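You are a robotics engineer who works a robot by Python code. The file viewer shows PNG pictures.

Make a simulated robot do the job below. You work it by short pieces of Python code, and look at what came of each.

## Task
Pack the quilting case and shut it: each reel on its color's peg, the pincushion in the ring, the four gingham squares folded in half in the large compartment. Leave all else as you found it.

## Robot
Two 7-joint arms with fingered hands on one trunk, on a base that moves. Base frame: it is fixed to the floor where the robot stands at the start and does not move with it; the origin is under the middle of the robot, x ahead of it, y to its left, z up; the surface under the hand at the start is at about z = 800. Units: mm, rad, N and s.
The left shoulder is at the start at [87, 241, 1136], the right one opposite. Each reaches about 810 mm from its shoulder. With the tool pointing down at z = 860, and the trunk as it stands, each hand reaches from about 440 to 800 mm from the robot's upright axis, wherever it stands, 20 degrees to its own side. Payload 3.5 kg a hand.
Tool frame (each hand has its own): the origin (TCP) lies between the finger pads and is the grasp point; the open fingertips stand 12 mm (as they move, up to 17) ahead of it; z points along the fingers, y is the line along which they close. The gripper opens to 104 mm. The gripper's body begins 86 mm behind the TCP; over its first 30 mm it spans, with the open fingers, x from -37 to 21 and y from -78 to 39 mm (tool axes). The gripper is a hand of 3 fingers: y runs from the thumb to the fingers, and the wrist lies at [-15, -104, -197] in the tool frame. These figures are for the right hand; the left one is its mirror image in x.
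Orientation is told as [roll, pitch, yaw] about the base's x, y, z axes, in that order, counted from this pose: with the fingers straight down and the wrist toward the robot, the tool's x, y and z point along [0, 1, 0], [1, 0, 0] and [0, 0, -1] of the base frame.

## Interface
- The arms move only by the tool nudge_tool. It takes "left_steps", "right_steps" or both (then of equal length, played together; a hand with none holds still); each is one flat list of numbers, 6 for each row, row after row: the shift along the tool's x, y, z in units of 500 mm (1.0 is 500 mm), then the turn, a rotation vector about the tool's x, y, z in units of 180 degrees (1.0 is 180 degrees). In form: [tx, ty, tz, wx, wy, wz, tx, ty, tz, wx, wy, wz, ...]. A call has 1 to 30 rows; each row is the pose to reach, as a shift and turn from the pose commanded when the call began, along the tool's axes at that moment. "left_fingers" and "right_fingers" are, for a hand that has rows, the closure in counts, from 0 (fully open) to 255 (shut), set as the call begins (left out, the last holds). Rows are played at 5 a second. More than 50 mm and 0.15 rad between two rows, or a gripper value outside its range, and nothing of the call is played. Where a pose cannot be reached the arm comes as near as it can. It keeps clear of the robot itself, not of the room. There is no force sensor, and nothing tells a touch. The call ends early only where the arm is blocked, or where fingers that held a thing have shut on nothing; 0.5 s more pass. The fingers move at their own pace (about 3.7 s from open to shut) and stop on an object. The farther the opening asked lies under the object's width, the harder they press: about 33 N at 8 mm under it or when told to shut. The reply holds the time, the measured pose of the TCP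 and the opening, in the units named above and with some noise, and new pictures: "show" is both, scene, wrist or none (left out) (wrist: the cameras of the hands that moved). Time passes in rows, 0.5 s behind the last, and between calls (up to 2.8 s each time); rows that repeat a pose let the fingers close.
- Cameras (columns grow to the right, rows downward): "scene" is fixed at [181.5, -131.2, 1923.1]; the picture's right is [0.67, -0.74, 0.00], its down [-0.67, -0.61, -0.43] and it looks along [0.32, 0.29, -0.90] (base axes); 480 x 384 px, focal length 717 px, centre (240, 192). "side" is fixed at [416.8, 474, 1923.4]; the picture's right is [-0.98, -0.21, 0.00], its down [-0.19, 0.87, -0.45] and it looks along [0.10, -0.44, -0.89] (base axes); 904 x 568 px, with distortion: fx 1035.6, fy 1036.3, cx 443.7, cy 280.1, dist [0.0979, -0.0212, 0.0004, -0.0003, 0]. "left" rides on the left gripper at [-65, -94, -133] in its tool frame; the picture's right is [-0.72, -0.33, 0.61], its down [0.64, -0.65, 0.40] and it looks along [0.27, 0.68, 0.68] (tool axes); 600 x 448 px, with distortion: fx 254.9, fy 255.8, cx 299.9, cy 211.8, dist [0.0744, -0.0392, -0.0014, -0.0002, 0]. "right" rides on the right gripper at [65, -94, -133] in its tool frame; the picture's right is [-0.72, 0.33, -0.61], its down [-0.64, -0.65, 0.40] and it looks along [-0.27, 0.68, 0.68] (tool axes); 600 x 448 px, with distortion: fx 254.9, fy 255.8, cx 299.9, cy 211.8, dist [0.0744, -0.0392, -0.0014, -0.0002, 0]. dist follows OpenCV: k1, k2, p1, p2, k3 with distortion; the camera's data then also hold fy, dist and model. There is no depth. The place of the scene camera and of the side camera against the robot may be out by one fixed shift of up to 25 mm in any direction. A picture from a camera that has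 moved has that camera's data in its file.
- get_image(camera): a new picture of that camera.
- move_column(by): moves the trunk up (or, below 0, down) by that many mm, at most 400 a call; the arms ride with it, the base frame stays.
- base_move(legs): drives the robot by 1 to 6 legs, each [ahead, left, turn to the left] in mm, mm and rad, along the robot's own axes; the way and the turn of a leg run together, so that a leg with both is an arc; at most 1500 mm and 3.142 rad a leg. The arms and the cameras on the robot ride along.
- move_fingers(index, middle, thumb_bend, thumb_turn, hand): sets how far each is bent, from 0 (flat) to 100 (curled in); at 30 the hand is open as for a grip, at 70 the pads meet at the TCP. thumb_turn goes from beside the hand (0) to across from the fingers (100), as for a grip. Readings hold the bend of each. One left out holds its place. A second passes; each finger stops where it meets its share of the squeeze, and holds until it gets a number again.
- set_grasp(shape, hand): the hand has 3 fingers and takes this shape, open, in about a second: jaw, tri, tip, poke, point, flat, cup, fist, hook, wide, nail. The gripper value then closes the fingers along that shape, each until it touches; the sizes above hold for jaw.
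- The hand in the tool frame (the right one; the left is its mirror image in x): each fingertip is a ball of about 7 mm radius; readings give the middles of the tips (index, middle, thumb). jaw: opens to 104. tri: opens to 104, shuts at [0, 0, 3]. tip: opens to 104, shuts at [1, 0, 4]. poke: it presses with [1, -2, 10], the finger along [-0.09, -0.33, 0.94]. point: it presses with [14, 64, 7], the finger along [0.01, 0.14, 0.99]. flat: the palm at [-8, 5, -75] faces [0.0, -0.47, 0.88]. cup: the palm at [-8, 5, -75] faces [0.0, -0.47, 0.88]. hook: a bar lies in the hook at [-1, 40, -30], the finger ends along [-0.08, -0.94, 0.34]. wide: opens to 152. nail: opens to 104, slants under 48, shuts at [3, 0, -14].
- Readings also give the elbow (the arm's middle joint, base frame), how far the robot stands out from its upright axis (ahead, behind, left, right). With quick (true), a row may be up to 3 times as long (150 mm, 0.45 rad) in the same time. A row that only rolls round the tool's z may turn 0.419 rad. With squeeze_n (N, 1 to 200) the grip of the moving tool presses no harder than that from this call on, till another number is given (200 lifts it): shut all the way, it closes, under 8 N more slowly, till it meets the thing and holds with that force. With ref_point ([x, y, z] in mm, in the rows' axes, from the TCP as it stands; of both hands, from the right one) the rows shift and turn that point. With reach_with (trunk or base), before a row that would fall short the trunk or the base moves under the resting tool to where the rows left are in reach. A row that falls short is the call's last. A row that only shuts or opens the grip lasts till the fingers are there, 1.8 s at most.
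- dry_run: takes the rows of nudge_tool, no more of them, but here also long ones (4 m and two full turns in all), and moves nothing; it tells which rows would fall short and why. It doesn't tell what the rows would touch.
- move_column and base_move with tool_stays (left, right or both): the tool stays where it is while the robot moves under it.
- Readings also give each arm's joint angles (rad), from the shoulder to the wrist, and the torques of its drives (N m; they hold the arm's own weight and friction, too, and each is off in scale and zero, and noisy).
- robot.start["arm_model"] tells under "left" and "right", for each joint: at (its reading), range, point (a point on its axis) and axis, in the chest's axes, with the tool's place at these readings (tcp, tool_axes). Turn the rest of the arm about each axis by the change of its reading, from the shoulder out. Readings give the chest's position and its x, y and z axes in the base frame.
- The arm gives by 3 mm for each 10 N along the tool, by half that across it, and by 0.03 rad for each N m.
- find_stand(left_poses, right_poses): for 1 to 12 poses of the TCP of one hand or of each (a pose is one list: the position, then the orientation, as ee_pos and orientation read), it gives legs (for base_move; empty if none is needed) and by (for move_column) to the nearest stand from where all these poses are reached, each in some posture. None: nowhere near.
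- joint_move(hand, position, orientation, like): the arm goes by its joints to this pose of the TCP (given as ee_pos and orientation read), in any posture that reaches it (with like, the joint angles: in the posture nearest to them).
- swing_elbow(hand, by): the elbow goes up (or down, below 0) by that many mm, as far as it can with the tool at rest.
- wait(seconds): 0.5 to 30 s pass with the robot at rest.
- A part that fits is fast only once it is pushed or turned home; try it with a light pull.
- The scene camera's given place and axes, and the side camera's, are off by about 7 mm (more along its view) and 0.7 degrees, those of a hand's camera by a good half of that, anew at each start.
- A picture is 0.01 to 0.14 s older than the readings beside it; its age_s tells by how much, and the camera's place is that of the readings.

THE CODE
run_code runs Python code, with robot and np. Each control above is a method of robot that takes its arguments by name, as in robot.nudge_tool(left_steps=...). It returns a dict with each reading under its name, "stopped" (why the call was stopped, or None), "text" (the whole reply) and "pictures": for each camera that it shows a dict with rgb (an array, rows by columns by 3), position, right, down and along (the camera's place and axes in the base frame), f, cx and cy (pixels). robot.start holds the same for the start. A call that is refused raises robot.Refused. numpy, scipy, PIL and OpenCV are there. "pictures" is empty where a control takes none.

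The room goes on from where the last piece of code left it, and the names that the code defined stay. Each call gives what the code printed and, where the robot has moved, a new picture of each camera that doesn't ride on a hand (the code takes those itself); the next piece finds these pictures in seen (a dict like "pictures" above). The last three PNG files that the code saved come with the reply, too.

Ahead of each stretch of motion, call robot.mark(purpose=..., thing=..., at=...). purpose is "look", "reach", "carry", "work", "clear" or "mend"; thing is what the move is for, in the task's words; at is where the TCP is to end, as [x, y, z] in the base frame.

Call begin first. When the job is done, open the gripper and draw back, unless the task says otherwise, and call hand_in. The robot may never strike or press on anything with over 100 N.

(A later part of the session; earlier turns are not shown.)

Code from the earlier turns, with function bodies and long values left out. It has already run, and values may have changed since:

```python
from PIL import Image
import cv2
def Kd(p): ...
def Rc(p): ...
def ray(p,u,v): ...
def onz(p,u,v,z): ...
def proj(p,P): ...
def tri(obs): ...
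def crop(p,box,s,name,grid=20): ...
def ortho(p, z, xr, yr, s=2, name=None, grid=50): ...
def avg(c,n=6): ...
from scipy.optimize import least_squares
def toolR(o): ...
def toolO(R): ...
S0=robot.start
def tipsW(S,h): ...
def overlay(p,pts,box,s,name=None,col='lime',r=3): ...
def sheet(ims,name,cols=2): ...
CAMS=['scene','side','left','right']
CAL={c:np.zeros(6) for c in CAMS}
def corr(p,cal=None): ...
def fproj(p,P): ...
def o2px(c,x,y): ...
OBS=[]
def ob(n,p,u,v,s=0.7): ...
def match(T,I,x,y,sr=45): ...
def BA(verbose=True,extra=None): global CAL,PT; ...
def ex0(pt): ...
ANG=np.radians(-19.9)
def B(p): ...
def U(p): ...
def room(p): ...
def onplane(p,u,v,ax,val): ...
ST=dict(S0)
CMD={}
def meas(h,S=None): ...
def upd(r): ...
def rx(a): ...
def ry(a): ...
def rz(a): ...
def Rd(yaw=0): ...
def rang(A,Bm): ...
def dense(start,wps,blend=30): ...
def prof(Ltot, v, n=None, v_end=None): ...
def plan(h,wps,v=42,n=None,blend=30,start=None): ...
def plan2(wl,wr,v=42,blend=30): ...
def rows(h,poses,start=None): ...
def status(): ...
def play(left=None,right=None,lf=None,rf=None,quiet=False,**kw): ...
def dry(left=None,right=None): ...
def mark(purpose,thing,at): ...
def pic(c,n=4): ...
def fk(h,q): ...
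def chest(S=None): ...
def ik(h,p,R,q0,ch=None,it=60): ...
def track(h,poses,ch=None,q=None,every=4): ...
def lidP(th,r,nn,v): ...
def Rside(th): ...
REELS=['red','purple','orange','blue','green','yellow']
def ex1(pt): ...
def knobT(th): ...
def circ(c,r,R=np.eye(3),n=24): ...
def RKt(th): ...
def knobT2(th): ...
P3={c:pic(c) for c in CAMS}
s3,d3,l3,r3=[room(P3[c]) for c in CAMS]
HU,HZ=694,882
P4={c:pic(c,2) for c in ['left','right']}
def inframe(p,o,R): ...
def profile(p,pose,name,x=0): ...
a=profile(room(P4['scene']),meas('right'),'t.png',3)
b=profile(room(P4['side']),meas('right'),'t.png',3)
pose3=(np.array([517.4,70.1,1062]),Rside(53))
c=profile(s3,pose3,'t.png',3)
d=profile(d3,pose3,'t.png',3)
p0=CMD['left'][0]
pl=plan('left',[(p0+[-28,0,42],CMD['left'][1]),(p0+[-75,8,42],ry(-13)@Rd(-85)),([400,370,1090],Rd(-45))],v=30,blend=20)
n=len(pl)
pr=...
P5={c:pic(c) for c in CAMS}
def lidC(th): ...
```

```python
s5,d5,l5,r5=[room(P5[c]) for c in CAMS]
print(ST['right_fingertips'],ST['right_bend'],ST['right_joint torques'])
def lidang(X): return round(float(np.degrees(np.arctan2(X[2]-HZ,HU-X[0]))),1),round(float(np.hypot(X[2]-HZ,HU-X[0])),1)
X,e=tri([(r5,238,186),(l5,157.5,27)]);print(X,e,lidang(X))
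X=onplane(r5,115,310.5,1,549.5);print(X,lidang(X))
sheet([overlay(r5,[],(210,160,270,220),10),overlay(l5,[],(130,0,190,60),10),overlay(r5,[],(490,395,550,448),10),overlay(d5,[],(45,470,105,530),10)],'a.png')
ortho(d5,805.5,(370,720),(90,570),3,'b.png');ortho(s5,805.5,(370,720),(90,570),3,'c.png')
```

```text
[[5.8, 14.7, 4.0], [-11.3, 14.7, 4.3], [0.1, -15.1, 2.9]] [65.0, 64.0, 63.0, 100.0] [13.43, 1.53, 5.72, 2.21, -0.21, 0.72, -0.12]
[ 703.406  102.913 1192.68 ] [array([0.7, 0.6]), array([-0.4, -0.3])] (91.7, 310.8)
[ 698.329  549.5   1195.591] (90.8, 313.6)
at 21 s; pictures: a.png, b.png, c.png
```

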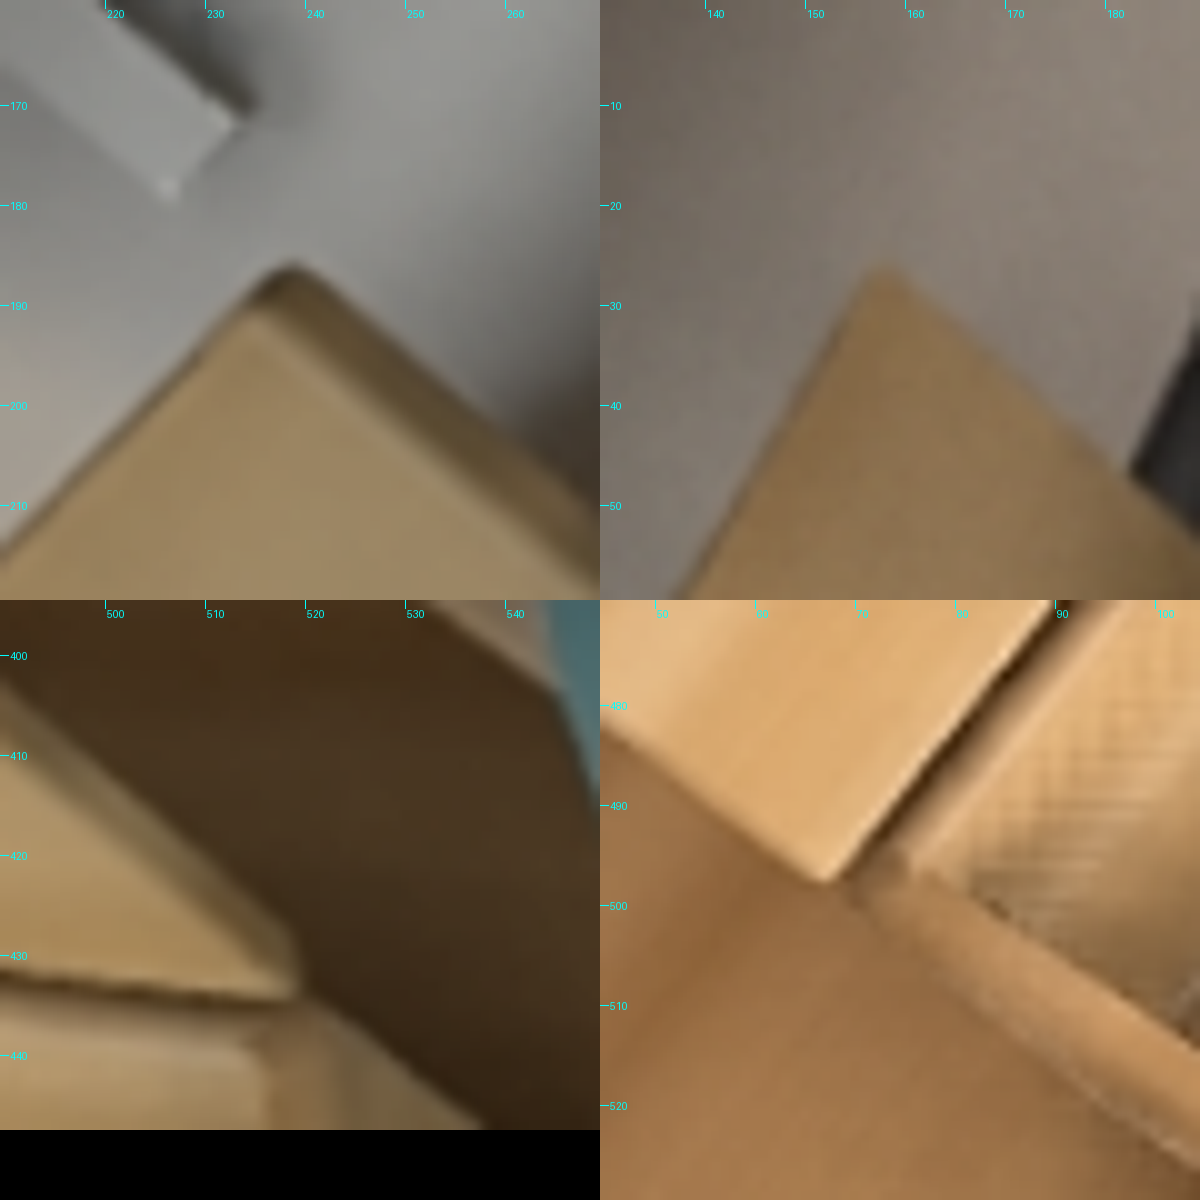

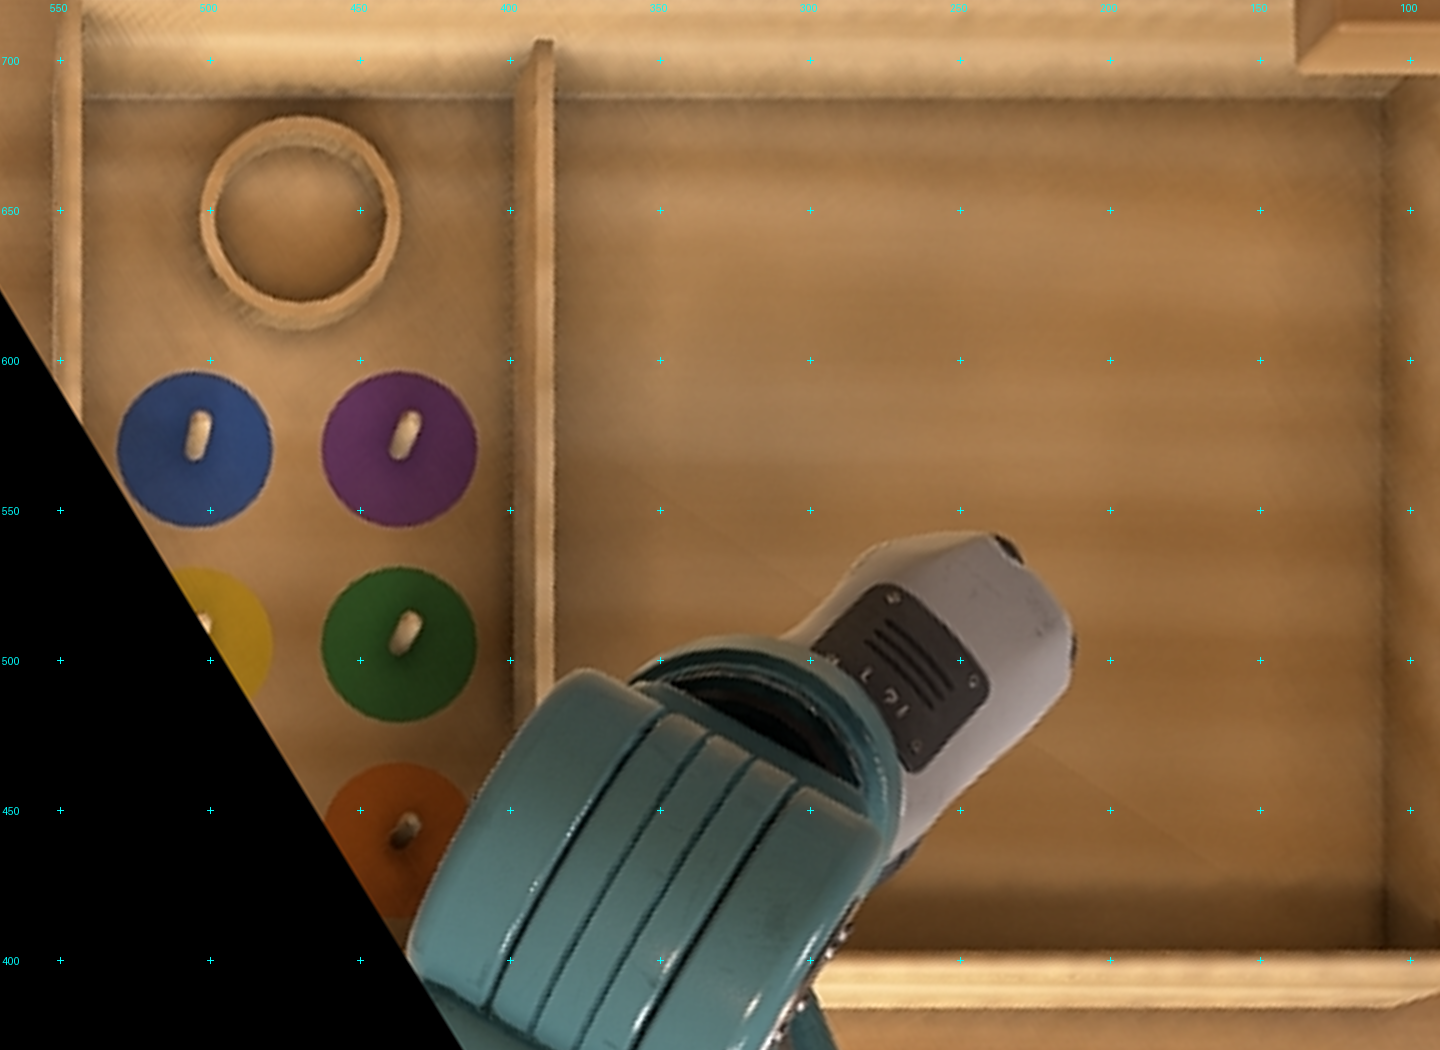

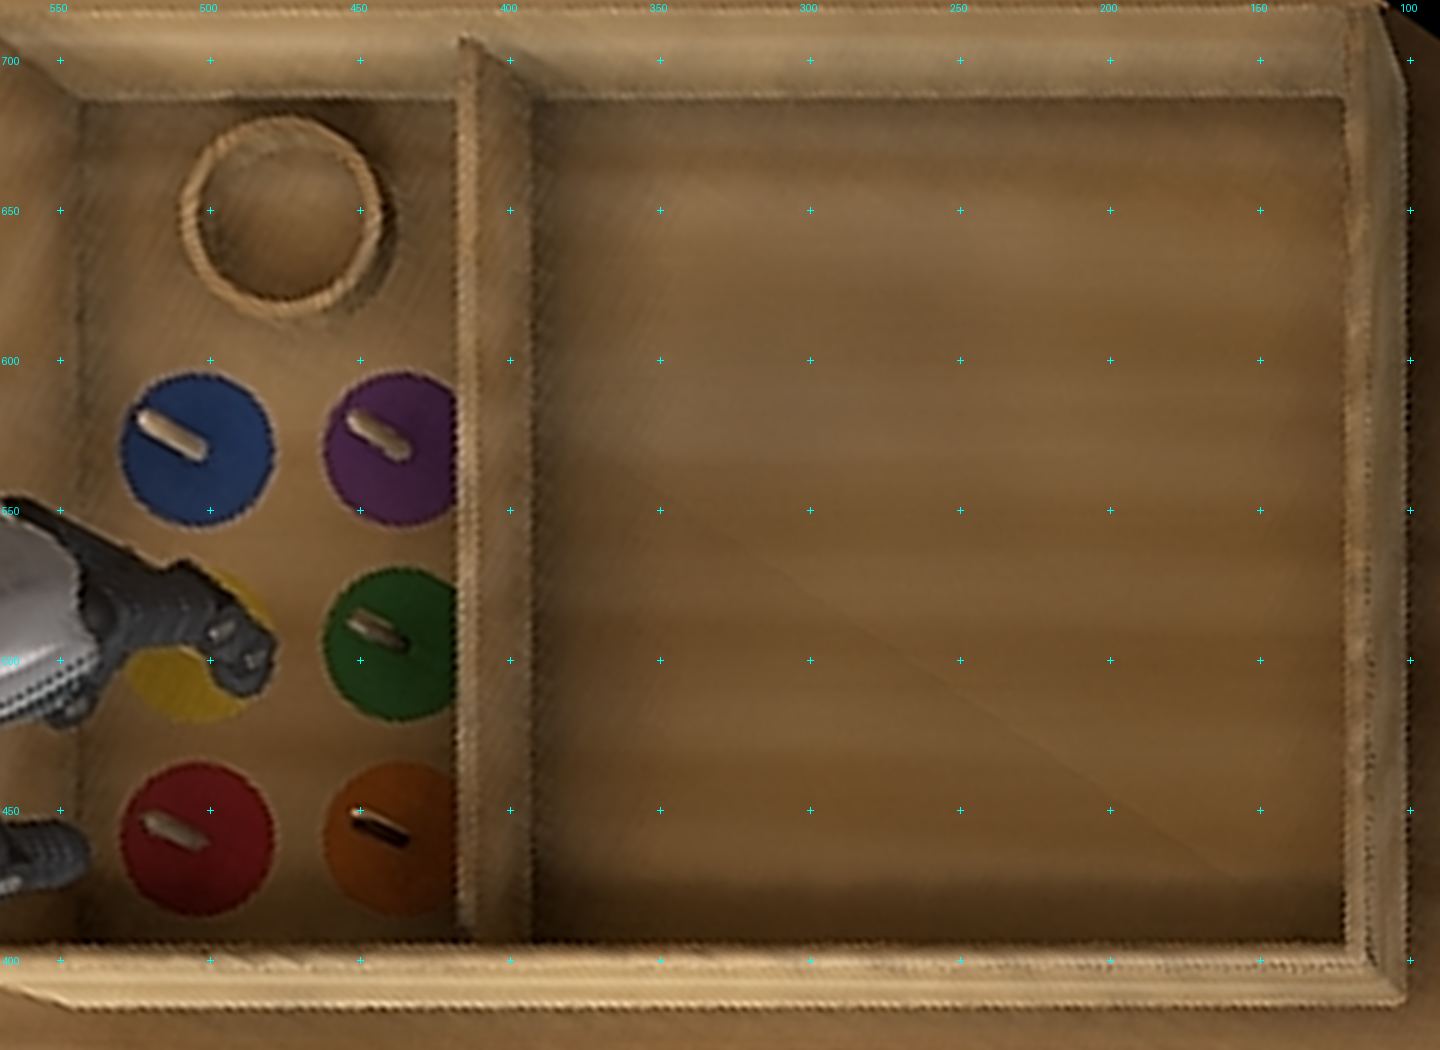

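```python
def lidnow(n=2):
    p=pic('left',n); l=room(p)
    return l
def findlid(l,guess):
    # angle of the lid from the free top corner, by the edge in the left picture
    g=l['rgb'].astype('f4'); best=[]
    for th in np.arange(guess-8,guess+14,0.25):
        a=np.array([lidP(th,310,-1,v) for v in np.linspace(115,215,20)]); b=np.array([lidP(th,r,-1,103.5) for r in np.linspace(270,305,10)])
        def smp(P):
            uv=proj(l,P).astype('f4'); return cv2.remap(g[...,0]-g[...,2],uv[None,:,0],uv[None,:,1],cv2.INTER_LINEAR).mean()
        d=lidP(th,313,-1,0)-lidP(th,310,-1,0)
        best.append((smp(a-d)-smp(a+d)+smp(b+[0,3,0])-smp(b-[0,3,0]),th))
    return max(best)
print(findlid(l5,91))
mark('work','lid of the quilting case',lidP(100,252,5.5,124))
play(right=plan('right',[(lidP(95,252,5.5,124),Rside(95))],v=10))
print(ST['right_fingertips'],ST['right_bend'],ST['right_joint torques'])
l=lidnow(); print(findlid(l,95))
sheet([overlay(l,lidC(95),(120,0,320,170),4),overlay(room(pic('right',2)),lidC(95),(190,160,390,330),4)],'a.png')
```

```text
(np.float32(76.69702), np.float64(91.25))
left tcp [ 400.2  370.1 1090. ] err [ 0.2  0.1 -0. ] 0.2 open 49.3 elbow [ 106.  539. 1154.] q [1.778, 0.948, -1.087, 1.737, 1.861, -1.442, -0.281]
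right tcp [ 721.4  124.1 1132.3] err [ 0.   0.1 -0.3] 0.3 open 16.6 elbow [ 439. -271. 1036.] q [1.276, 0.641, -0.812, 1.464, 1.105, -0.426, 1.644]
[[6.4, 14.3, 4.5], [-11.3, 14.7, 4.3], [0.0, -15.0, 3.1]] [64.0, 64.0, 63.0, 100.0] [14.92, 1.73, 5.33, 2.45, -0.07, 0.87, -0.09]
(np.float32(77.77314), np.float64(97.25))
at 22 s; pictures: scene, side, a.png
```

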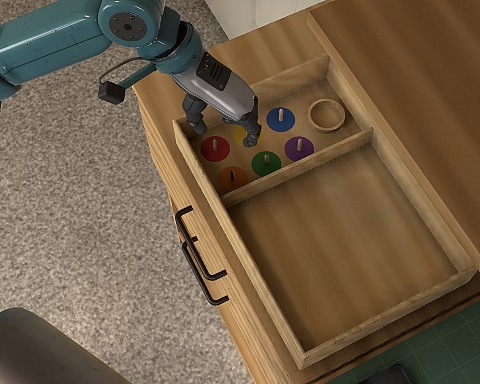

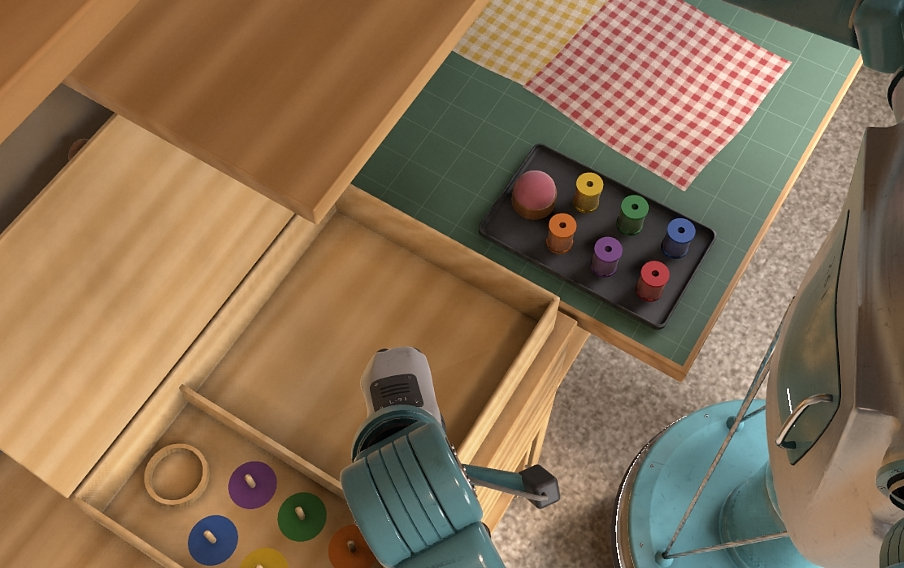

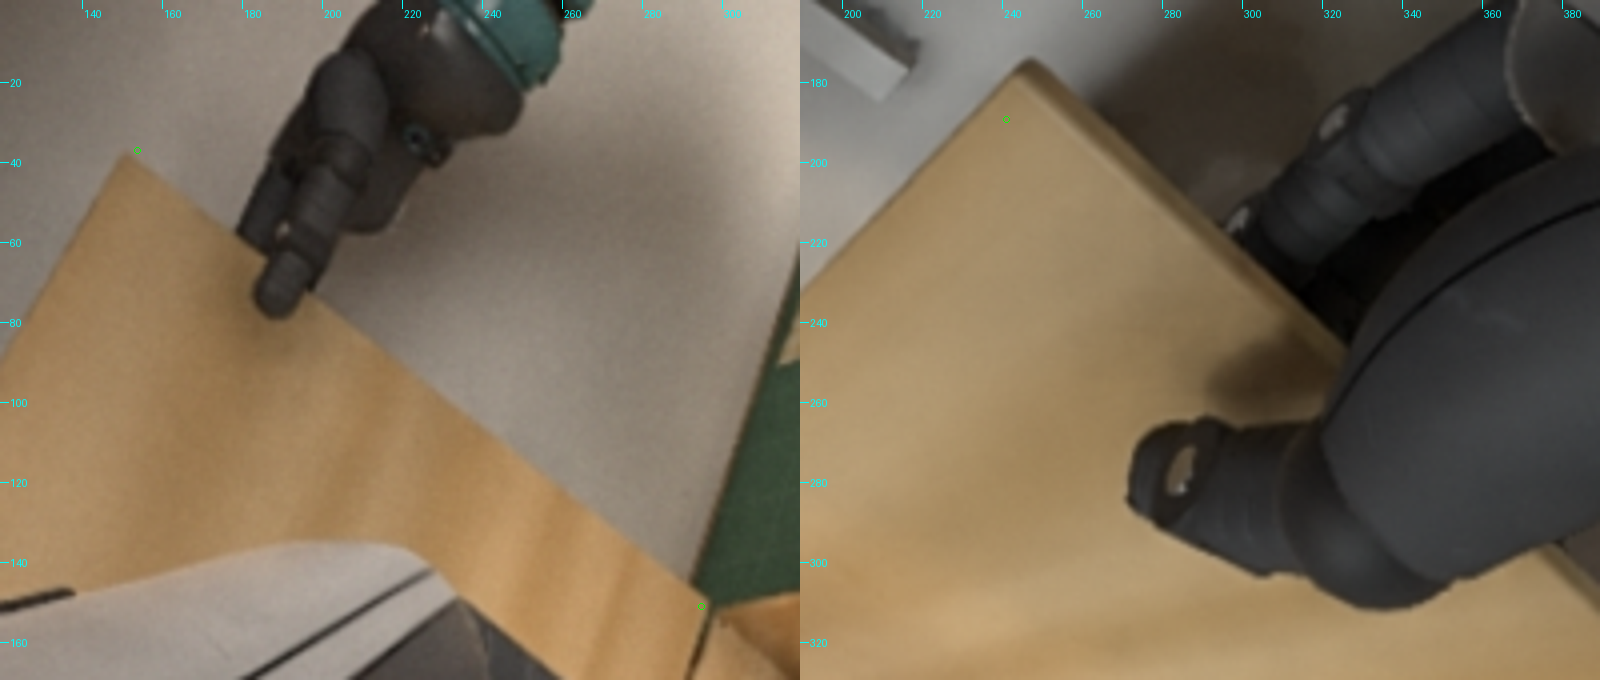

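```python
play(right=plan('right',[(lidP(99,252,5.5,124),Rside(97))],n=5),rf=75)
print(ST['right_fingertips'])
l=lidnow(); print(findlid(l,100))
sheet([overlay(l,lidC(105),(100,0,300,170),4),overlay(room(pic('right',2)),lidC(105),(190,120,390,340),4)],'a.png')
```

```text
left tcp [ 400.1  370.1 1090.1] err [0.1 0.1 0.1] 0.2 open 49.3 elbow [ 106.  539. 1154.] q [1.778, 0.948, -1.087, 1.735, 1.861, -1.442, -0.281]
right tcp [ 739.2  124.2 1130.4] err [0.3 0.2 0.4] 0.3 open 73.8 elbow [ 444. -261. 1044.] q [1.318, 0.614, -0.831, 1.37, 1.203, -0.436, 1.569]
[[5.8, 42.5, 4.3], [-10.5, 44.1, 4.4], [-0.4, -43.8, 2.6]]
(np.float32(81.100494), np.float64(99.75))
at 23 s; pictures: scene, side, a.png
```

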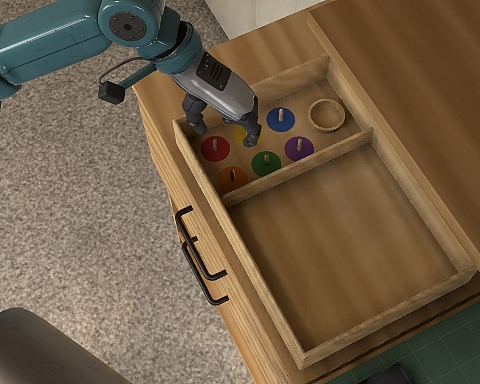

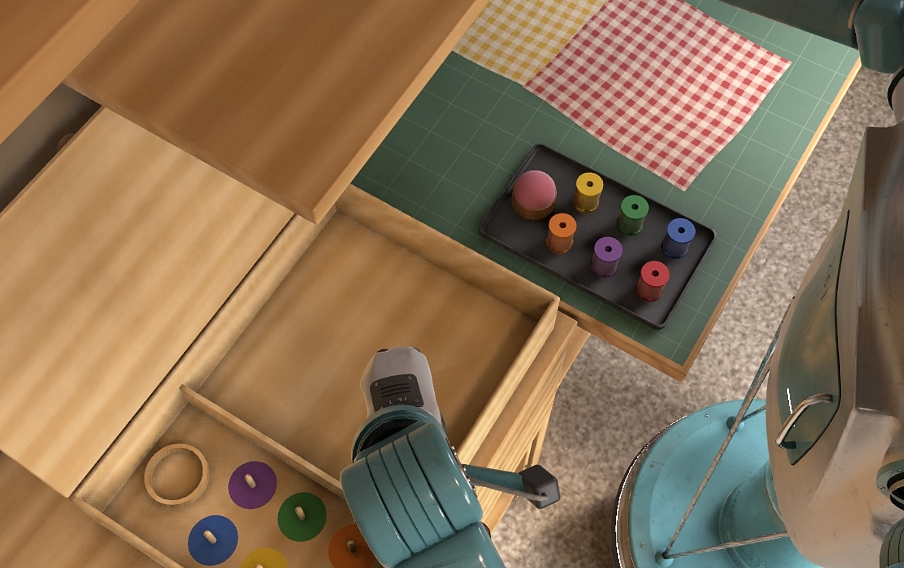

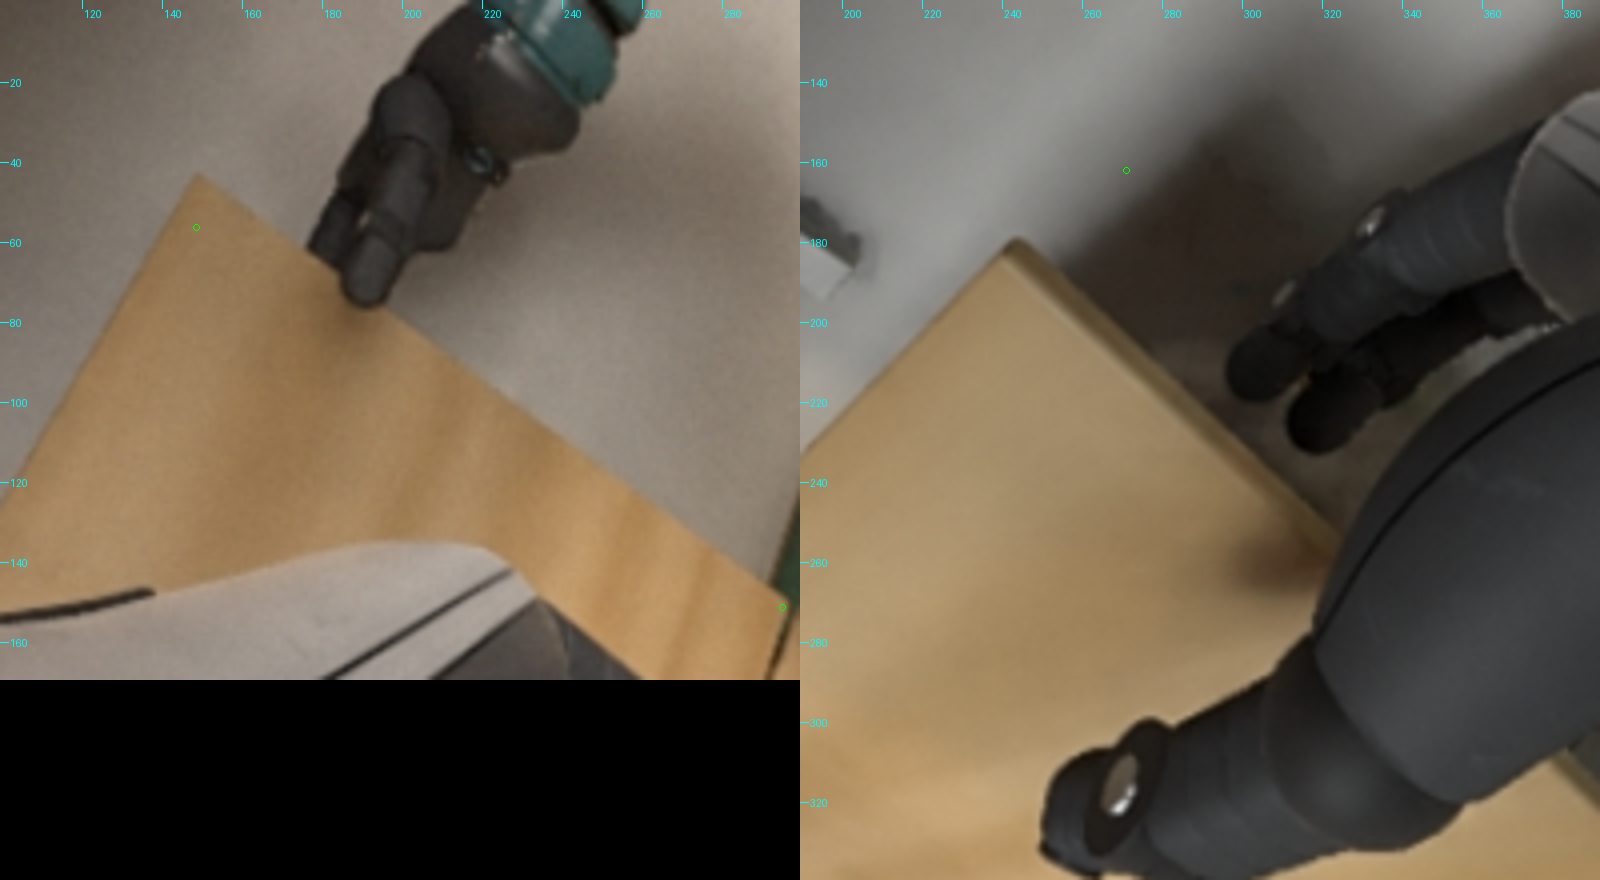

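```python
from scipy.ndimage import map_coordinates, gaussian_filter
def sample(p,P,img=None):
    uv=fproj(p,P.reshape(-1,3)); img=p['rgb'].astype('f4') if img is None else img
    o=np.stack([map_coordinates(img[...,k],[uv[:,1],uv[:,0]],order=3,cval=np.nan,prefilter=True) for k in range(3)],1)
    return o.reshape(P.shape[:-1]+(3,))
def fitcircle(p,c,r,w=3.0,R=np.eye(3),it=3,fixr=False):
    """edge of a flat disc; returns centre, radius, share of inliers, rms"""
    c=np.array(c,float); a=np.linspace(0,2*np.pi,72,endpoint=False); D=np.stack([np.cos(a),np.sin(a),0*a],1)@R.T
    for k in range(it):
        t=np.linspace(-w,w,41); S=sample(p,c+D[:,None,:]*(r+t)[None,:,None])
        G=np.linalg.norm(S[:,4:]-S[:,:-4],axis=2); tt=t[2:-2]; G=np.nan_to_num(G)
        Gm=np.maximum(G-0.6*G.max(1,keepdims=True),0); e=(Gm*tt).sum(1)/(Gm.sum(1)+1e-9)
        ok=(G.max(1)>0.3*np.median(G.max(1)))&(G.max(1)>1)&(np.abs(e)<w*.8)
        A=np.stack([np.cos(a),np.sin(a),np.ones_like(a)*(0 if fixr else 1)],1)
        s=least_squares(lambda x:np.append((A@x-e)[ok],0.3*x[2]),np.zeros(3),loss='cauchy',f_scale=0.25)
        c=c+R@np.array([s.x[0],s.x[1],0]); r+=s.x[2]; res=(A@s.x-e)[ok]; w=max(w*.8,2)
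    inl=np.abs(res)<0.6
    return c,r,round(inl.sum()/72,2),round(float(np.sqrt((res[inl]**2).mean())),2)
PEG={'orange':(440.5,437),'green':(505.5,437),'purple':(570.5,437),'red':(440.5,504.5),'yellow':(505.5,504.5),'blue':(570.5,504.5)}
OBS[:]=[o for o in OBS if not(o[0]=='lidBR' and o[1]['cam']=='scene')]
def addcirc(name,praw,c,r,s=0.35,minin=0.55,**k):
    p=room(praw); uv=fproj(p,np.array(c,float))[0]; H,W=p['rgb'].shape[:2]
    if not(5<uv[0]<W-5 and 5<uv[1]<H-5): return
    cc,rr,n,e=fitcircle(p,c,r,**k); good=n>=minin
    print(name,praw['cam'],cc.round(1),round(rr,1),n,e,'' if good else 'skip')
    if good: ob(name,praw,*fproj(p,cc)[0],s)
for n,(u,v) in PEG.items():
    for p in (P3['scene'] if n=='yellow' else P5['scene'],P5['side'],P5['left'],P3['left']): addcirc('peg_'+n,p,[u,v,805.5],25.8)
for n in REELS:
    for p in (P5['side'],P5['left'],P3['left']): addcirc(n,p,U(PT[n]),15,w=2.5)
```

```text
peg_orange scene [440.4 436.7 805.5] 25.8 0.82 0.29 
peg_orange side [440.4 437.2 805.5] 25.6 0.54 0.25 skip
peg_orange left [440.5 437.3 805.5] 25.8 0.83 0.24 
peg_green scene [505.3 436.8 805.5] 25.7 0.82 0.23 
peg_green side [505.2 437.1 805.5] 25.9 1.0 0.15 
peg_green left [505.8 437.2 805.5] 25.8 1.0 0.16 
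peg_green left [505.8 437.4 805.5] 25.9 0.88 0.13 
peg_purple scene [570.3 436.6 805.5] 25.7 0.85 0.23 
peg_purple side [570.3 437.  805.5] 25.9 1.0 0.11 
peg_purple left [571.1 436.7 805.5] 26.1 0.43 0.22 skip
peg_purple left [570.9 437.4 805.5] 25.9 1.0 0.12 
peg_red scene [440.2 504.3 805.5] 25.8 1.0 0.23 
peg_red left [440.3 505.5 805.5] 25.8 0.93 0.17 
peg_yellow scene [505.3 504.4 805.5] 25.8 0.94 0.22 
peg_yellow left [505.6 505.3 805.5] 25.7 0.99 0.25 
peg_blue scene [570.1 504.3 805.5] 25.6 0.96 0.21 
peg_blue side [570.3 505.2 805.5] 25.9 1.0 0.12 
peg_blue left [570.9 505.2 805.5] 25.7 0.97 0.22 
red side [313.8   3.7 846.1] 16.1 1.0 0.16 
red left [314.1   4.1 846.1] 16.3 1.0 0.25 
red left [314.4   3.6 846.1] 16.3 0.92 0.25 
purple side [373.8   3.6 846.1] 16.1 1.0 0.18 
purple left [374.2   4.  846.1] 16.3 0.99 0.23 
purple left [374.5   3.5 846.1] 16.1 0.97 0.26 
orange side [434.    3.5 846.1] 16.1 1.0 0.14 
orange left [434.3   4.  846.1] 16.3 0.82 0.29 
orange left [434.6   3.6 846.1] 16.3 0.99 0.27 
blue side [313.7 -62.6 846.1] 16.1 1.0 0.16 
blue left [314.  -61.8 846.1] 16.3 0.78 0.24 
blue left [314.3 -62.6 846.1] 16.3 0.76 0.26 
green side [373.8 -62.7 846.1] 16.1 0.99 0.19 
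green left [374.2 -62.3 846.1] 16.3 0.65 0.32 
green left [374.  -63.3 846.1] 16.9 0.67 0.25 
yellow side [433.9 -62.7 846.2] 16.1 0.96 0.17 
yellow left [434.3 -62.2 846.2] 16.3 0.93 0.23 
yellow left [434.3 -62.6 846.2] 16.3 0.93 0.19
at 23 s; pictures: none, as the robot has not moved
```

```python
def ex2(pt):
    z=np.array([pt['peg_'+n][2] for n in PEG]); return np.concatenate([ex1(pt),(z-z.mean())/0.2])
BA(verbose=False,extra=ex2)
for c in CAMS: print(c,CAL[c][:3],np.degrees(CAL[c][3:]))
for n in PT: print(n,U(PT[n]).round(1))
s5,d5,l5,r5=[room(P5[c]) for c in CAMS]
for z in (812,815,818):
    print(z,[fitcircle(p,[645,470,z],33,w=2.5) for p in (d5,s5)])
CH0=chest()
def chest_at(u,v,hd,dz=0):
    # chest pose for a stand given in room axes (heading in degrees from square-on)
    Rb=rz(hd); c=np.array([67.5,0,1139+dz]); Cx=np.array(S0['chest axes']).T
    return Rb@c+[u,v,0],Rb@Cx
keys={'red':([314,4,838],Rd(-65)),'blue':([314,-63,838],Rd(-65)),'yellow':([434,-63,838],Rd(-65)),'blueUp':([314,-63,940],Rd(-65)),'pin':([490,-30,830],Rd(-65)),
'pRed':([440,505,838],Rd(-32)),'pOr':([440,437,940],Rd(-32)),'pBlue':([571,505,838],Rd(-32)),'ring':([645,470,835],ry(-10)@Rd(-80))}
q0=ST['left_joint angles']
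for st in [(0,200,0),(30,230,0),(0,200,-10),(30,200,0),(30,150,0),(30,150,10),(0,260,-10),(40,260,-10)]:
    print(st); ch=chest_at(*st); sh=ch[0]+ch[1]@[20,240.5,0]
    for k,(p,R) in keys.items():
        q,e,pts=ik('left',p,R,q0,ch,200); wc=ch[1].T@(pts[5]-ch[0]); ec=ch[1].T@(pts[3]-ch[0])
        print('  ',k,round(e,1),'d',round(np.linalg.norm(pts[5]-sh)),q.round(2),'wrist in chest',wc.round(),'elb',ec.round())
```

```text
6 -0.28 -1.55  1.01  1.15 -0.87  0.21] wrist in chest [ 406. -129.  -37.] elb [301. 130. -30.]
   pRed 0.0 d 319 [ 1.21  1.45 -1.36  2.18  1.14 -0.71  0.29] wrist in chest [306. 373. -47.] elb [ 81. 537. -17.]
   pOr 0.1 d 280 [ 1.49  1.32 -1.27  2.34  1.25 -1.07  0.52] wrist in chest [287. 305.  53.] elb [123. 525.   0.]
   pBlue 0.0 d 436 [ 1.31  1.08 -1.3   1.65  1.36 -0.82 -0.01] wrist in chest [435. 373. -23.] elb [183. 494. -35.]
   ring 0.3 d 548 [ 1.38  0.65 -1.15  0.89  1.84 -1.17 -1.41] wrist in chest [551. 375.  -7.] elb [274. 402. -37.]
(30, 230, 0)
   red 0.0 d 414 [ 1.42 -0.26 -1.7   1.76  0.71 -1.21  1.  ] wrist in chest [ 202. -125.  -67.] elb [301. 136. -46.]
   blue 62.0 d 462 [ 1.14 -0.37 -1.51  1.49  0.59 -1.35  0.74] wrist in chest [ 227. -166.  -77.] elb [288. 105. -39.]
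   yellow 39.9 d 515 [ 1.47 -0.37 -1.63  1.12  0.98 -0.95  0.57] wrist in chest [ 334. -166.  -45.] elb [277. 105. -87.]
   blueUp 49.8 d 442 [ 1.73 -0.37 -1.55  1.58  1.05 -1.2   1.  ] wrist in chest [ 211. -157.   34.] elb [265. 105. 116.]
   pin 0.1 d 537 [ 1.46 -0.36 -1.58  1.    1.09 -0.88  0.31] wrist in chest [ 376. -159.  -42.] elb [290. 107. -31.]
   pRed 0.1 d 281 [ 1.2   1.46 -1.39  2.33  0.96 -0.75  0.5 ] wrist in chest [277. 343. -53.] elb [ 78. 537. -17.]
   pOr 0.0 d 245 [ 1.5   1.28 -1.28  2.48  1.16 -1.14  0.7 ] wrist in chest [258. 275.  47.] elb [133. 521.   0.]
   pBlue 0.0 d 400 [ 1.3   1.12 -1.33  1.83  1.22 -0.82  0.19] wrist in chest [405. 343. -29.] elb [173. 499. -35.]
   ring 0.0 d 513 [ 1.33  0.75 -1.18  1.19  1.8  -1.08 -1.21] wrist in chest [522. 346. -13.] elb [255. 426. -46.]
(0, 200, -10)
   red 0.1 d 367 [ 1.4   0.04 -1.64  1.98  0.66 -1.28  1.04] wrist in chest [244. -44. -59.] elb [318. 225. -52.]
   blue 0.1 d 426 [ 1.44 -0.16 -1.65  1.7   0.72 -1.21  1.01] wrist in chest [ 255. -110.  -57.] elb [310. 164. -42.]
   yellow 0.1 d 483 [ 1.47 -0.09 -1.57  1.39  0.92 -1.    0.63] wrist in chest [371. -89. -35.] elb [316. 185. -30.]
   blueUp 0.0 d 414 [ 1.72 -0.17 -1.54  1.76  0.99 -1.26  1.05] wrist in chest [ 236. -110.   43.] elb [309. 160.  45.]
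   pin 0.0 d 495 [ 1.46  0.01 -1.53  1.31  1.01 -0.93  0.44] wrist in chest [421. -47. -34.] elb [320. 214. -33.]
   pRed 0.0 d 294 [ 1.2   1.77 -1.49  2.28  1.12 -0.53  0.34] wrist in chest [237. 430. -61.] elb [ -8. 542.  14.]
   pOr 0.3 d 246 [ 1.43  1.67 -1.25  2.47  1.28 -0.96  0.52] wrist in chest [229. 363.  42.] elb [ 18. 543.   9.]
   pBlue 0.0 d 406 [ 1.24  1.4  -1.32  1.8   1.41 -0.69  0.03] wrist in chest [364. 453. -36.] elb [ 96. 533. -18.]
   ring 0.1 d 515 [ 1.27  1.01 -1.14  1.17  1.93 -1.08 -1.34] wrist in chest [478. 475. -21.] elb [199. 481. -43.]
(30, 200, 0)
   red 0.0 d 388 [ 1.41 -0.16 -1.69  1.89  0.69 -1.24  1.01] wrist in chest [202. -95. -67.] elb [309. 163. -50.]
   blue 0.1 d 447 [ 1.4  -0.37 -1.69  1.59  0.73 -1.18  0.94] wrist in chest [ 202. -162.  -67.] elb [286. 104. -49.]
   yellow 0.1 d 504 [ 1.47 -0.33 -1.62  1.25  0.96 -0.96  0.57] wrist in chest [ 320. -162.  -45.] elb [295. 116. -30.]
   blueUp 6.1 d 432 [ 1.83 -0.37 -1.6   1.67  1.08 -1.13  1.06] wrist in chest [ 187. -157.   33.] elb [288. 104.  37.]
   pin 0.0 d 515 [ 1.46 -0.24 -1.57  1.17  1.06 -0.91  0.36] wrist in chest [ 377. -129.  -42.] elb [304. 141. -33.]
   pRed 0.0 d 294 [ 1.19  1.54 -1.39  2.29  1.08 -0.67  0.35] wrist in chest [277. 373. -53.] elb [ 57. 541.  -9.]
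   pOr 0.2 d 251 [ 1.48  1.39 -1.26  2.45  1.23 -1.07  0.57] wrist in chest [257. 305.  47.] elb [101. 532.   1.]
   pBlue 0.0 d 409 [ 1.29  1.17 -1.31  1.79  1.32 -0.8   0.07] wrist in chest [405. 373. -29.] elb [160. 507. -33.]
   ring 0.0 d 520 [ 1.33  0.78 -1.16  1.14  1.84 -1.12 -1.3 ] wrist in chest [522. 375. -13.] elb [250. 433. -45.]
(30, 150, 0)
   red 0.0 d 345 [ 1.38 -0.   -1.68  2.07  0.65 -1.29  1.  ] wrist in chest [202. -45. -67.] elb [316. 211. -59.]
   blue 0.0 d 402 [ 1.42 -0.22 -1.7   1.82  0.7  -1.22  1.  ] wrist in chest [ 202. -112.  -67.] elb [304. 148. -48.]
   yellow 0.0 d 465 [ 1.46 -0.15 -1.61  1.49  0.92 -1.01  0.62] wrist in chest [ 320. -112.  -45.] elb [312. 168. -34.]
   blueUp 0.2 d 390 [ 1.73 -0.24 -1.55  1.88  1.   -1.26  1.06] wrist in chest [ 183. -112.   33.] elb [302. 141.  46.]
   pin 0.0 d 480 [ 1.45 -0.06 -1.56  1.4   1.02 -0.94  0.41] wrist in chest [377. -79. -42.] elb [317. 194. -36.]
   pRed 0.0 d 319 [ 1.18  1.64 -1.39  2.18  1.33 -0.58  0.05] wrist in chest [277. 423. -53.] elb [ 30. 543.   1.]
   pOr 0.1 d 268 [ 1.43  1.55 -1.24  2.39  1.38 -0.96  0.34] wrist in chest [258. 355.  47.] elb [ 53. 542.   5.]
   pBlue 0.0 d 427 [ 1.27  1.24 -1.28  1.69  1.49 -0.77 -0.16] wrist in chest [405. 423. -29.] elb [142. 516. -29.]
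   ring 0.0 d 535 [ 1.33  0.81 -1.14  1.02  1.9  -1.19 -1.44] wrist in chest [522. 425. -13.] elb [244. 441. -41.]
(30, 150, 10)
   red 0.0 d 377 [ 1.4  -0.16 -1.7   1.93  0.73 -1.19  0.88] wrist in chest [191. -88. -69.] elb [309. 165. -53.]
   blue 0.1 d 432 [ 1.38 -0.37 -1.7   1.67  0.76 -1.16  0.84] wrist in chest [ 179. -154.  -72.] elb [285. 104. -56.]
   yellow 0.2 d 501 [ 1.46 -0.37 -1.63  1.27  1.03 -0.93  0.44] wrist in chest [ 295. -175.  -49.] elb [289. 104. -32.]
   blueUp 13.0 d 416 [ 1.88 -0.37 -1.63  1.75  1.14 -1.04  1.  ] wrist in chest [ 168. -147.   30.] elb [290. 104.  23.]
   pin 0.0 d 519 [ 1.45 -0.31 -1.59  1.14  1.15 -0.89  0.2 ] wrist in chest [ 357. -152.  -46.] elb [296. 121. -35.]
   pRed 0.1 d 347 [ 1.23  1.32 -1.32  2.06  1.31 -0.75  0.03] wrist in chest [344. 360. -40.] elb [119. 525. -28.]
   pOr 0.0 d 303 [ 1.49  1.21 -1.26  2.25  1.34 -1.06  0.33] wrist in chest [313. 293.  58.] elb [152. 513.  -2.]
   pBlue 0.0 d 461 [ 1.35  0.92 -1.29  1.51  1.45 -0.87 -0.21] wrist in chest [471. 337. -16.] elb [222. 463. -38.]
   ring 0.0 d 571 [ 1.45  0.4  -1.16  0.6   1.85 -1.28 -1.6 ] wrist in chest [586. 319.  -1.] elb [307. 335. -22.]
(0, 260, -10)
   red 0.1 d 420 [ 1.43 -0.14 -1.65  1.73  0.71 -1.22  1.02] wrist in chest [ 254. -103.  -57.] elb [312. 170. -43.]
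   blue 0.0 d 481 [ 1.45 -0.36 -1.66  1.4   0.78 -1.12  0.94] wrist in chest [ 265. -169.  -55.] elb [291. 109. -34.]
   yellow 0.1 d 532 [ 1.48 -0.32 -1.57  1.04  1.   -0.93  0.52] wrist in chest [ 381. -148.  -33.] elb [296. 118. -25.]
   blueUp 0.3 d 470 [ 1.73 -0.36 -1.54  1.46  1.03 -1.2   0.95] wrist in chest [ 246. -169.   45.] elb [289. 108.  44.]
   pin 0.0 d 539 [ 1.47 -0.23 -1.53  0.98  1.08 -0.88  0.33] wrist in chest [ 431. -106.  -32.] elb [306. 144. -28.]
   pRed 0.0 d 269 [ 1.2   1.62 -1.45  2.38  0.85 -0.69  0.67] wrist in chest [247. 371. -59.] elb [ 34. 543.  -2.]
   pOr 8.0 d 243 [ 1.5   1.42 -1.28  2.48  1.16 -1.13  0.75] wrist in chest [249. 307.  47.] elb [ 92. 535.   3.]
   pBlue 0.1 d 387 [ 1.27  1.29 -1.33  1.89  1.19 -0.77  0.3 ] wrist in chest [374. 394. -34.] elb [126. 523. -26.]
   ring 0.0 d 500 [ 1.29  0.94 -1.17  1.27  1.83 -1.01 -1.16] wrist in chest [488. 416. -19.] elb [215. 468. -45.]
(40, 260, -10)
   red 0.0 d 407 [ 1.42 -0.2  -1.69  1.8   0.67 -1.29  1.12] wrist in chest [ 215. -110.  -65.] elb [307. 154. -46.]
   blue 7.4 d 466 [ 1.21 -0.37 -1.52  1.49  0.56 -1.32  0.86] wrist in chest [ 230. -170.  -64.] elb [283. 104. -64.]
   yellow 0.1 d 512 [ 1.47 -0.31 -1.6   1.19  0.91 -0.99  0.68] wrist in chest [ 343. -155.  -40.] elb [297. 120. -28.]
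   blueUp 28.2 d 454 [ 1.89 -0.37 -1.66  1.55  1.13 -1.13  1.18] wrist in chest [ 221. -165.   41.] elb [290. 104.  11.]
   pin 0.0 d 515 [ 1.46 -0.2  -1.57  1.17  0.97 -0.93  0.52] wrist in chest [ 393. -113.  -39.] elb [309. 154. -31.]
   pRed 6.8 d 243 [ 1.18  1.71 -1.51  2.48  0.75 -0.65  0.74] wrist in chest [215. 369. -67.] elb [  9. 543.   7.]
   pOr 40.3 d 243 [ 1.49  1.45 -1.25  2.48  1.26 -1.13  0.7 ] wrist in chest [246. 313.  51.] elb [ 84. 537.   4.]
   pBlue 0.0 d 350 [ 1.24  1.4  -1.35  2.05  1.1  -0.74  0.42] wrist in chest [335. 387. -42.] elb [ 98. 533. -20.]
   ring 0.1 d 462 [ 1.24  1.07 -1.19  1.51  1.8  -0.93 -1.05] wrist in chest [449. 409. -27.] elb [183. 492. -45.]
at 23 s; pictures: none, as the robot has not moved
```

```python
def stand(S=None):
    x,y,h=(S or ST)['robot x, y, heading']; p=U([x,y,0]); return np.array([p[0],p[1],np.degrees(h-ANG)])
def carry_pose(pose,a,b):
    """pose riding on the robot from stand a to stand b"""
    Rr=rz(b[2]-a[2]); return Rr@(np.array(pose[0],float)-[a[0],a[1],0])+[b[0],b[1],0],Rr@pose[1]
def leg(a,b):
    d=rz(-a[2])[:2,:2]@(np.array(b[:2])-a[:2]); t=np.radians(b[2]-a[2])
    V=np.eye(2) if abs(t)<1e-6 else np.array([[np.sin(t),-(1-np.cos(t))],[1-np.cos(t),np.sin(t)]])/t
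    w=np.linalg.solve(V,d); return [float(w[0]),float(w[1]),float(t)]
def resync():
    for h in ('left','right'): CMD[h]=meas(h)
def drive(*targets,**k):
    a=stand(); L=[]
    for b in targets: L.append(leg(a,np.array(b,float))); a=np.array(b,float)
    r=robot.base_move(legs=L,**k); upd(r); resync(); print('legs',np.round(L,3).tolist(),'stopped',r['stopped'],'stand',stand().round(1)); status(); return r
A=stand(); SB=np.array([0,170,-8.]); print(A,leg(A,SB))
tl=carry_pose(([325,25,950],Rd(-65)),SB,A); tr=carry_pose(([450,-330,990],Rd(5)),SB,A); print(tl[0],tr[0])
p0,Rr=CMD['right']
pl,pr=plan2([([385,250,1010],Rd(-42)),tl],[(p0+[-3,-60,0],Rr),tr])
track('left',pl);track('right',pr); dry(pl,pr)
```

```text
[ 0.525 -3.213 19.785] [17.431116540869713, 174.05229099692554, -0.48494686130641795]
[355.646  20.008 950.   ] [ 631.721 -235.79   990.   ]
0 [ 399.  363. 1085.] e 0.2 q [ 1.77  0.95 -1.09  1.77  1.85 -1.42 -0.26] elb [ 106.  539. 1152.] wr [ 335.  447. 1282.]
4 [ 389.  282. 1032.] e 0.0 q [ 1.7   0.9  -1.17  2.04  1.66 -1.26  0.06] elb [ 120.  534. 1135.] wr [ 323.  364. 1229.]
8 [377. 189. 994.] e 0.0 q [ 1.68  0.71 -1.28  2.21  1.39 -1.21  0.46] elb [ 172.  505. 1126.] wr [ 308.  269. 1191.]
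12 [365.  91. 969.] e 0.0 q [ 1.68  0.4  -1.39  2.23  1.14 -1.29  0.84] elb [ 240.  439. 1118.] wr [ 293.  168. 1166.]
16 [356.  20. 950.] e 0.1 q [ 1.66  0.14 -1.46  2.16  1.   -1.36  1.03] elb [ 278.  373. 1111.] wr [ 281.   95. 1147.]
0 [ 738.  110. 1130.] e 0.0 q [ 1.3   0.66 -0.83  1.39  1.26 -0.43  1.53] elb [ 441. -274. 1043.] wr [ 633.  -88. 1128.]
4 [ 715.    5. 1102.] e 0.0 q [ 1.27  0.94 -0.78  1.49  1.67 -0.66  0.99] elb [ 413. -352. 1064.] wr [ 629. -196. 1149.]
8 [ 685.  -84. 1061.] e 0.0 q [ 1.3   1.12 -0.78  1.53  1.72 -0.96  0.59] elb [ 388. -394. 1089.] wr [ 615. -260. 1181.]
12 [ 654. -172. 1020.] e 0.0 q [ 1.31  1.29 -0.83  1.65  1.62 -1.14  0.29] elb [ 356. -429. 1109.] wr [ 585. -293. 1195.]
16 [ 632. -236.  990.] e 0.1 q [ 1.27  1.44 -0.87  1.8   1.49 -1.16  0.12] elb [ 323. -454. 1124.] wr [ 552. -305. 1187.]
every row is in reach
left fingertips at the last pose, as now bent (base frame): [[358.0, -128.0, 946.0], [347.0, -94.0, 997.0], [324.0, -75.0, 947.0]]
right fingertips at the last pose, as now bent (base frame): [[554.0, -421.0, 986.0], [559.0, -438.0, 986.0], [471.0, -447.0, 987.0]]
at 23 s; pictures: scene, side
```

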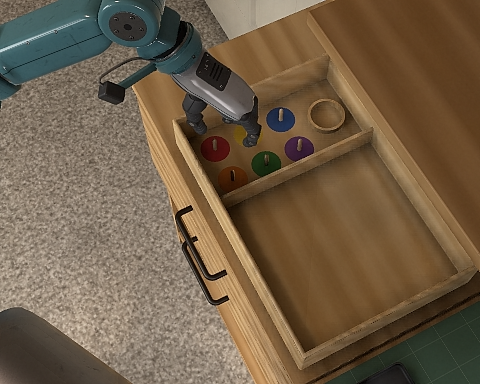

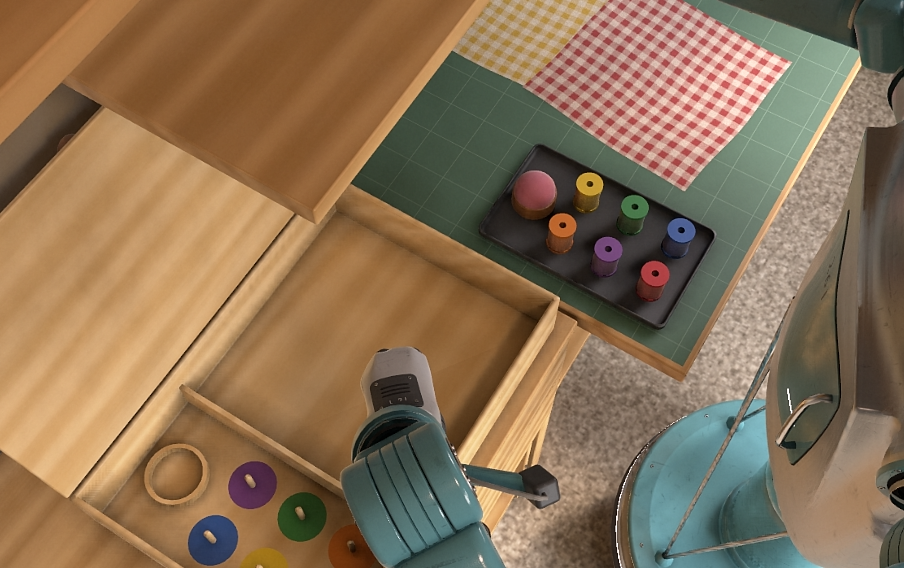

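```python
mark('reach','red reel',[314,4,836])
upd(robot.set_grasp(shape='tri',hand='left'))
play(pl,pr,lf=130)
print(ST['left_fingertips'])
P6={c:pic(c) for c in ['left','right']}
r=drive(SB); print(r['text'])
P7={c:pic(c) for c in CAMS}
l7=room(P7['left']);r7=room(P7['right'])
overlay(l7,[U(PT[n]) for n in REELS]+list(U(tipsW(ST,'left'))),(0,0,600,448),2,'a.png')
overlay(r7,[U(PT[n]) for n in REELS],(0,0,600,448),2,'b.png')
overlay(room(P6['right']),[],(0,0,600,448),2,'c.png')
```

```text
left tcp [355.6  19.9 949.7] err [-0.1 -0.1 -0.3] 0.2 open 50.8 elbow [ 279.  372. 1110.] q [1.662, 0.141, -1.456, 2.159, 0.998, -1.367, 1.035]
right tcp [ 631.4 -236.1  989.8] err [-0.4 -0.3 -0.2] 0.2 open 73.8 elbow [ 324. -454. 1122.] q [1.25, 1.438, -0.838, 1.799, 1.484, -1.166, 0.115]
[[-8.8, 32.5, 3.7], [9.5, 31.7, 4.0], [0.0, -33.6, 3.1]]
legs [[17.431, 174.052, -0.485]] stopped None stand [ -1.3 170.8  -7.8]
left tcp [323.   26.2 950. ] err [0. 0. 0.] 0.0 open 50.8 elbow [ 419.  374. 1110.] q [1.663, 0.143, -1.454, 2.161, 0.998, -1.367, 1.035]
right tcp [ 447.8 -328.9  990.4] err [0. 0. 0.] 0.0 open 73.8 elbow [  74. -378. 1122.] q [1.25, 1.436, -0.836, 1.798, 1.485, -1.168, 0.115]
time: 30.5
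left_ee_pos: [312.6, -85.3, 950.0]
left_orientation: [0.0, 0.0, -1.48]
left_opening: 50.8
left_shape: tri
left_bend: [50.0, 51.0, 51.0, 100.0]
left_fingertips: [[-8.8, 32.5, 3.7], [9.5, 31.7, 4.0], [0.0, -33.6, 3.1]]
left_joint angles: [1.663, 0.143, -1.454, 2.161, 0.998, -1.367, 1.035]
left_joint torques: [10.82, 0.44, 6.01, 0.35, -0.47, 0.44, 0.11]
left_elbow: [521.0, 209.0, 1110.0]
right_ee_pos: [309.1, -461.7, 990.4]
right_orientation: [-0.002, 0.0, -0.258]
right_opening: 73.8
right_shape: jaw
right_bend: [42.0, 42.0, 42.0, 99.0]
right_fingertips: [[5.8, 42.5, 4.3], [-10.5, 44.1, 4.4], [-0.4, -43.8, 2.6]]
right_joint angles: [1.25, 1.436, -0.836, 1.798, 1.485, -1.168, 0.115]
right_joint torques: [8.03, 4.66, 6.1, 0.01, 0.02, 0.46, -0.08]
right_elbow: [-59.0, -381.0, 1122.0]
trunk travel left (down, up): [-233.0, 521.0]
robot x, y, heading: [56.9, 161.1, -0.483]
stands out: [590.0, 240.0, 320.0, 600.0]
chest position: [117.8, 132.8, 1139.2]
chest axes: [[0.8692, -0.4576, -0.1871], [0.4658, 0.8849, -0.0002], [0.1657, -0.087, 0.9823]]
at 30 s; pictures: scene, side, a.png, b.png, c.png
```

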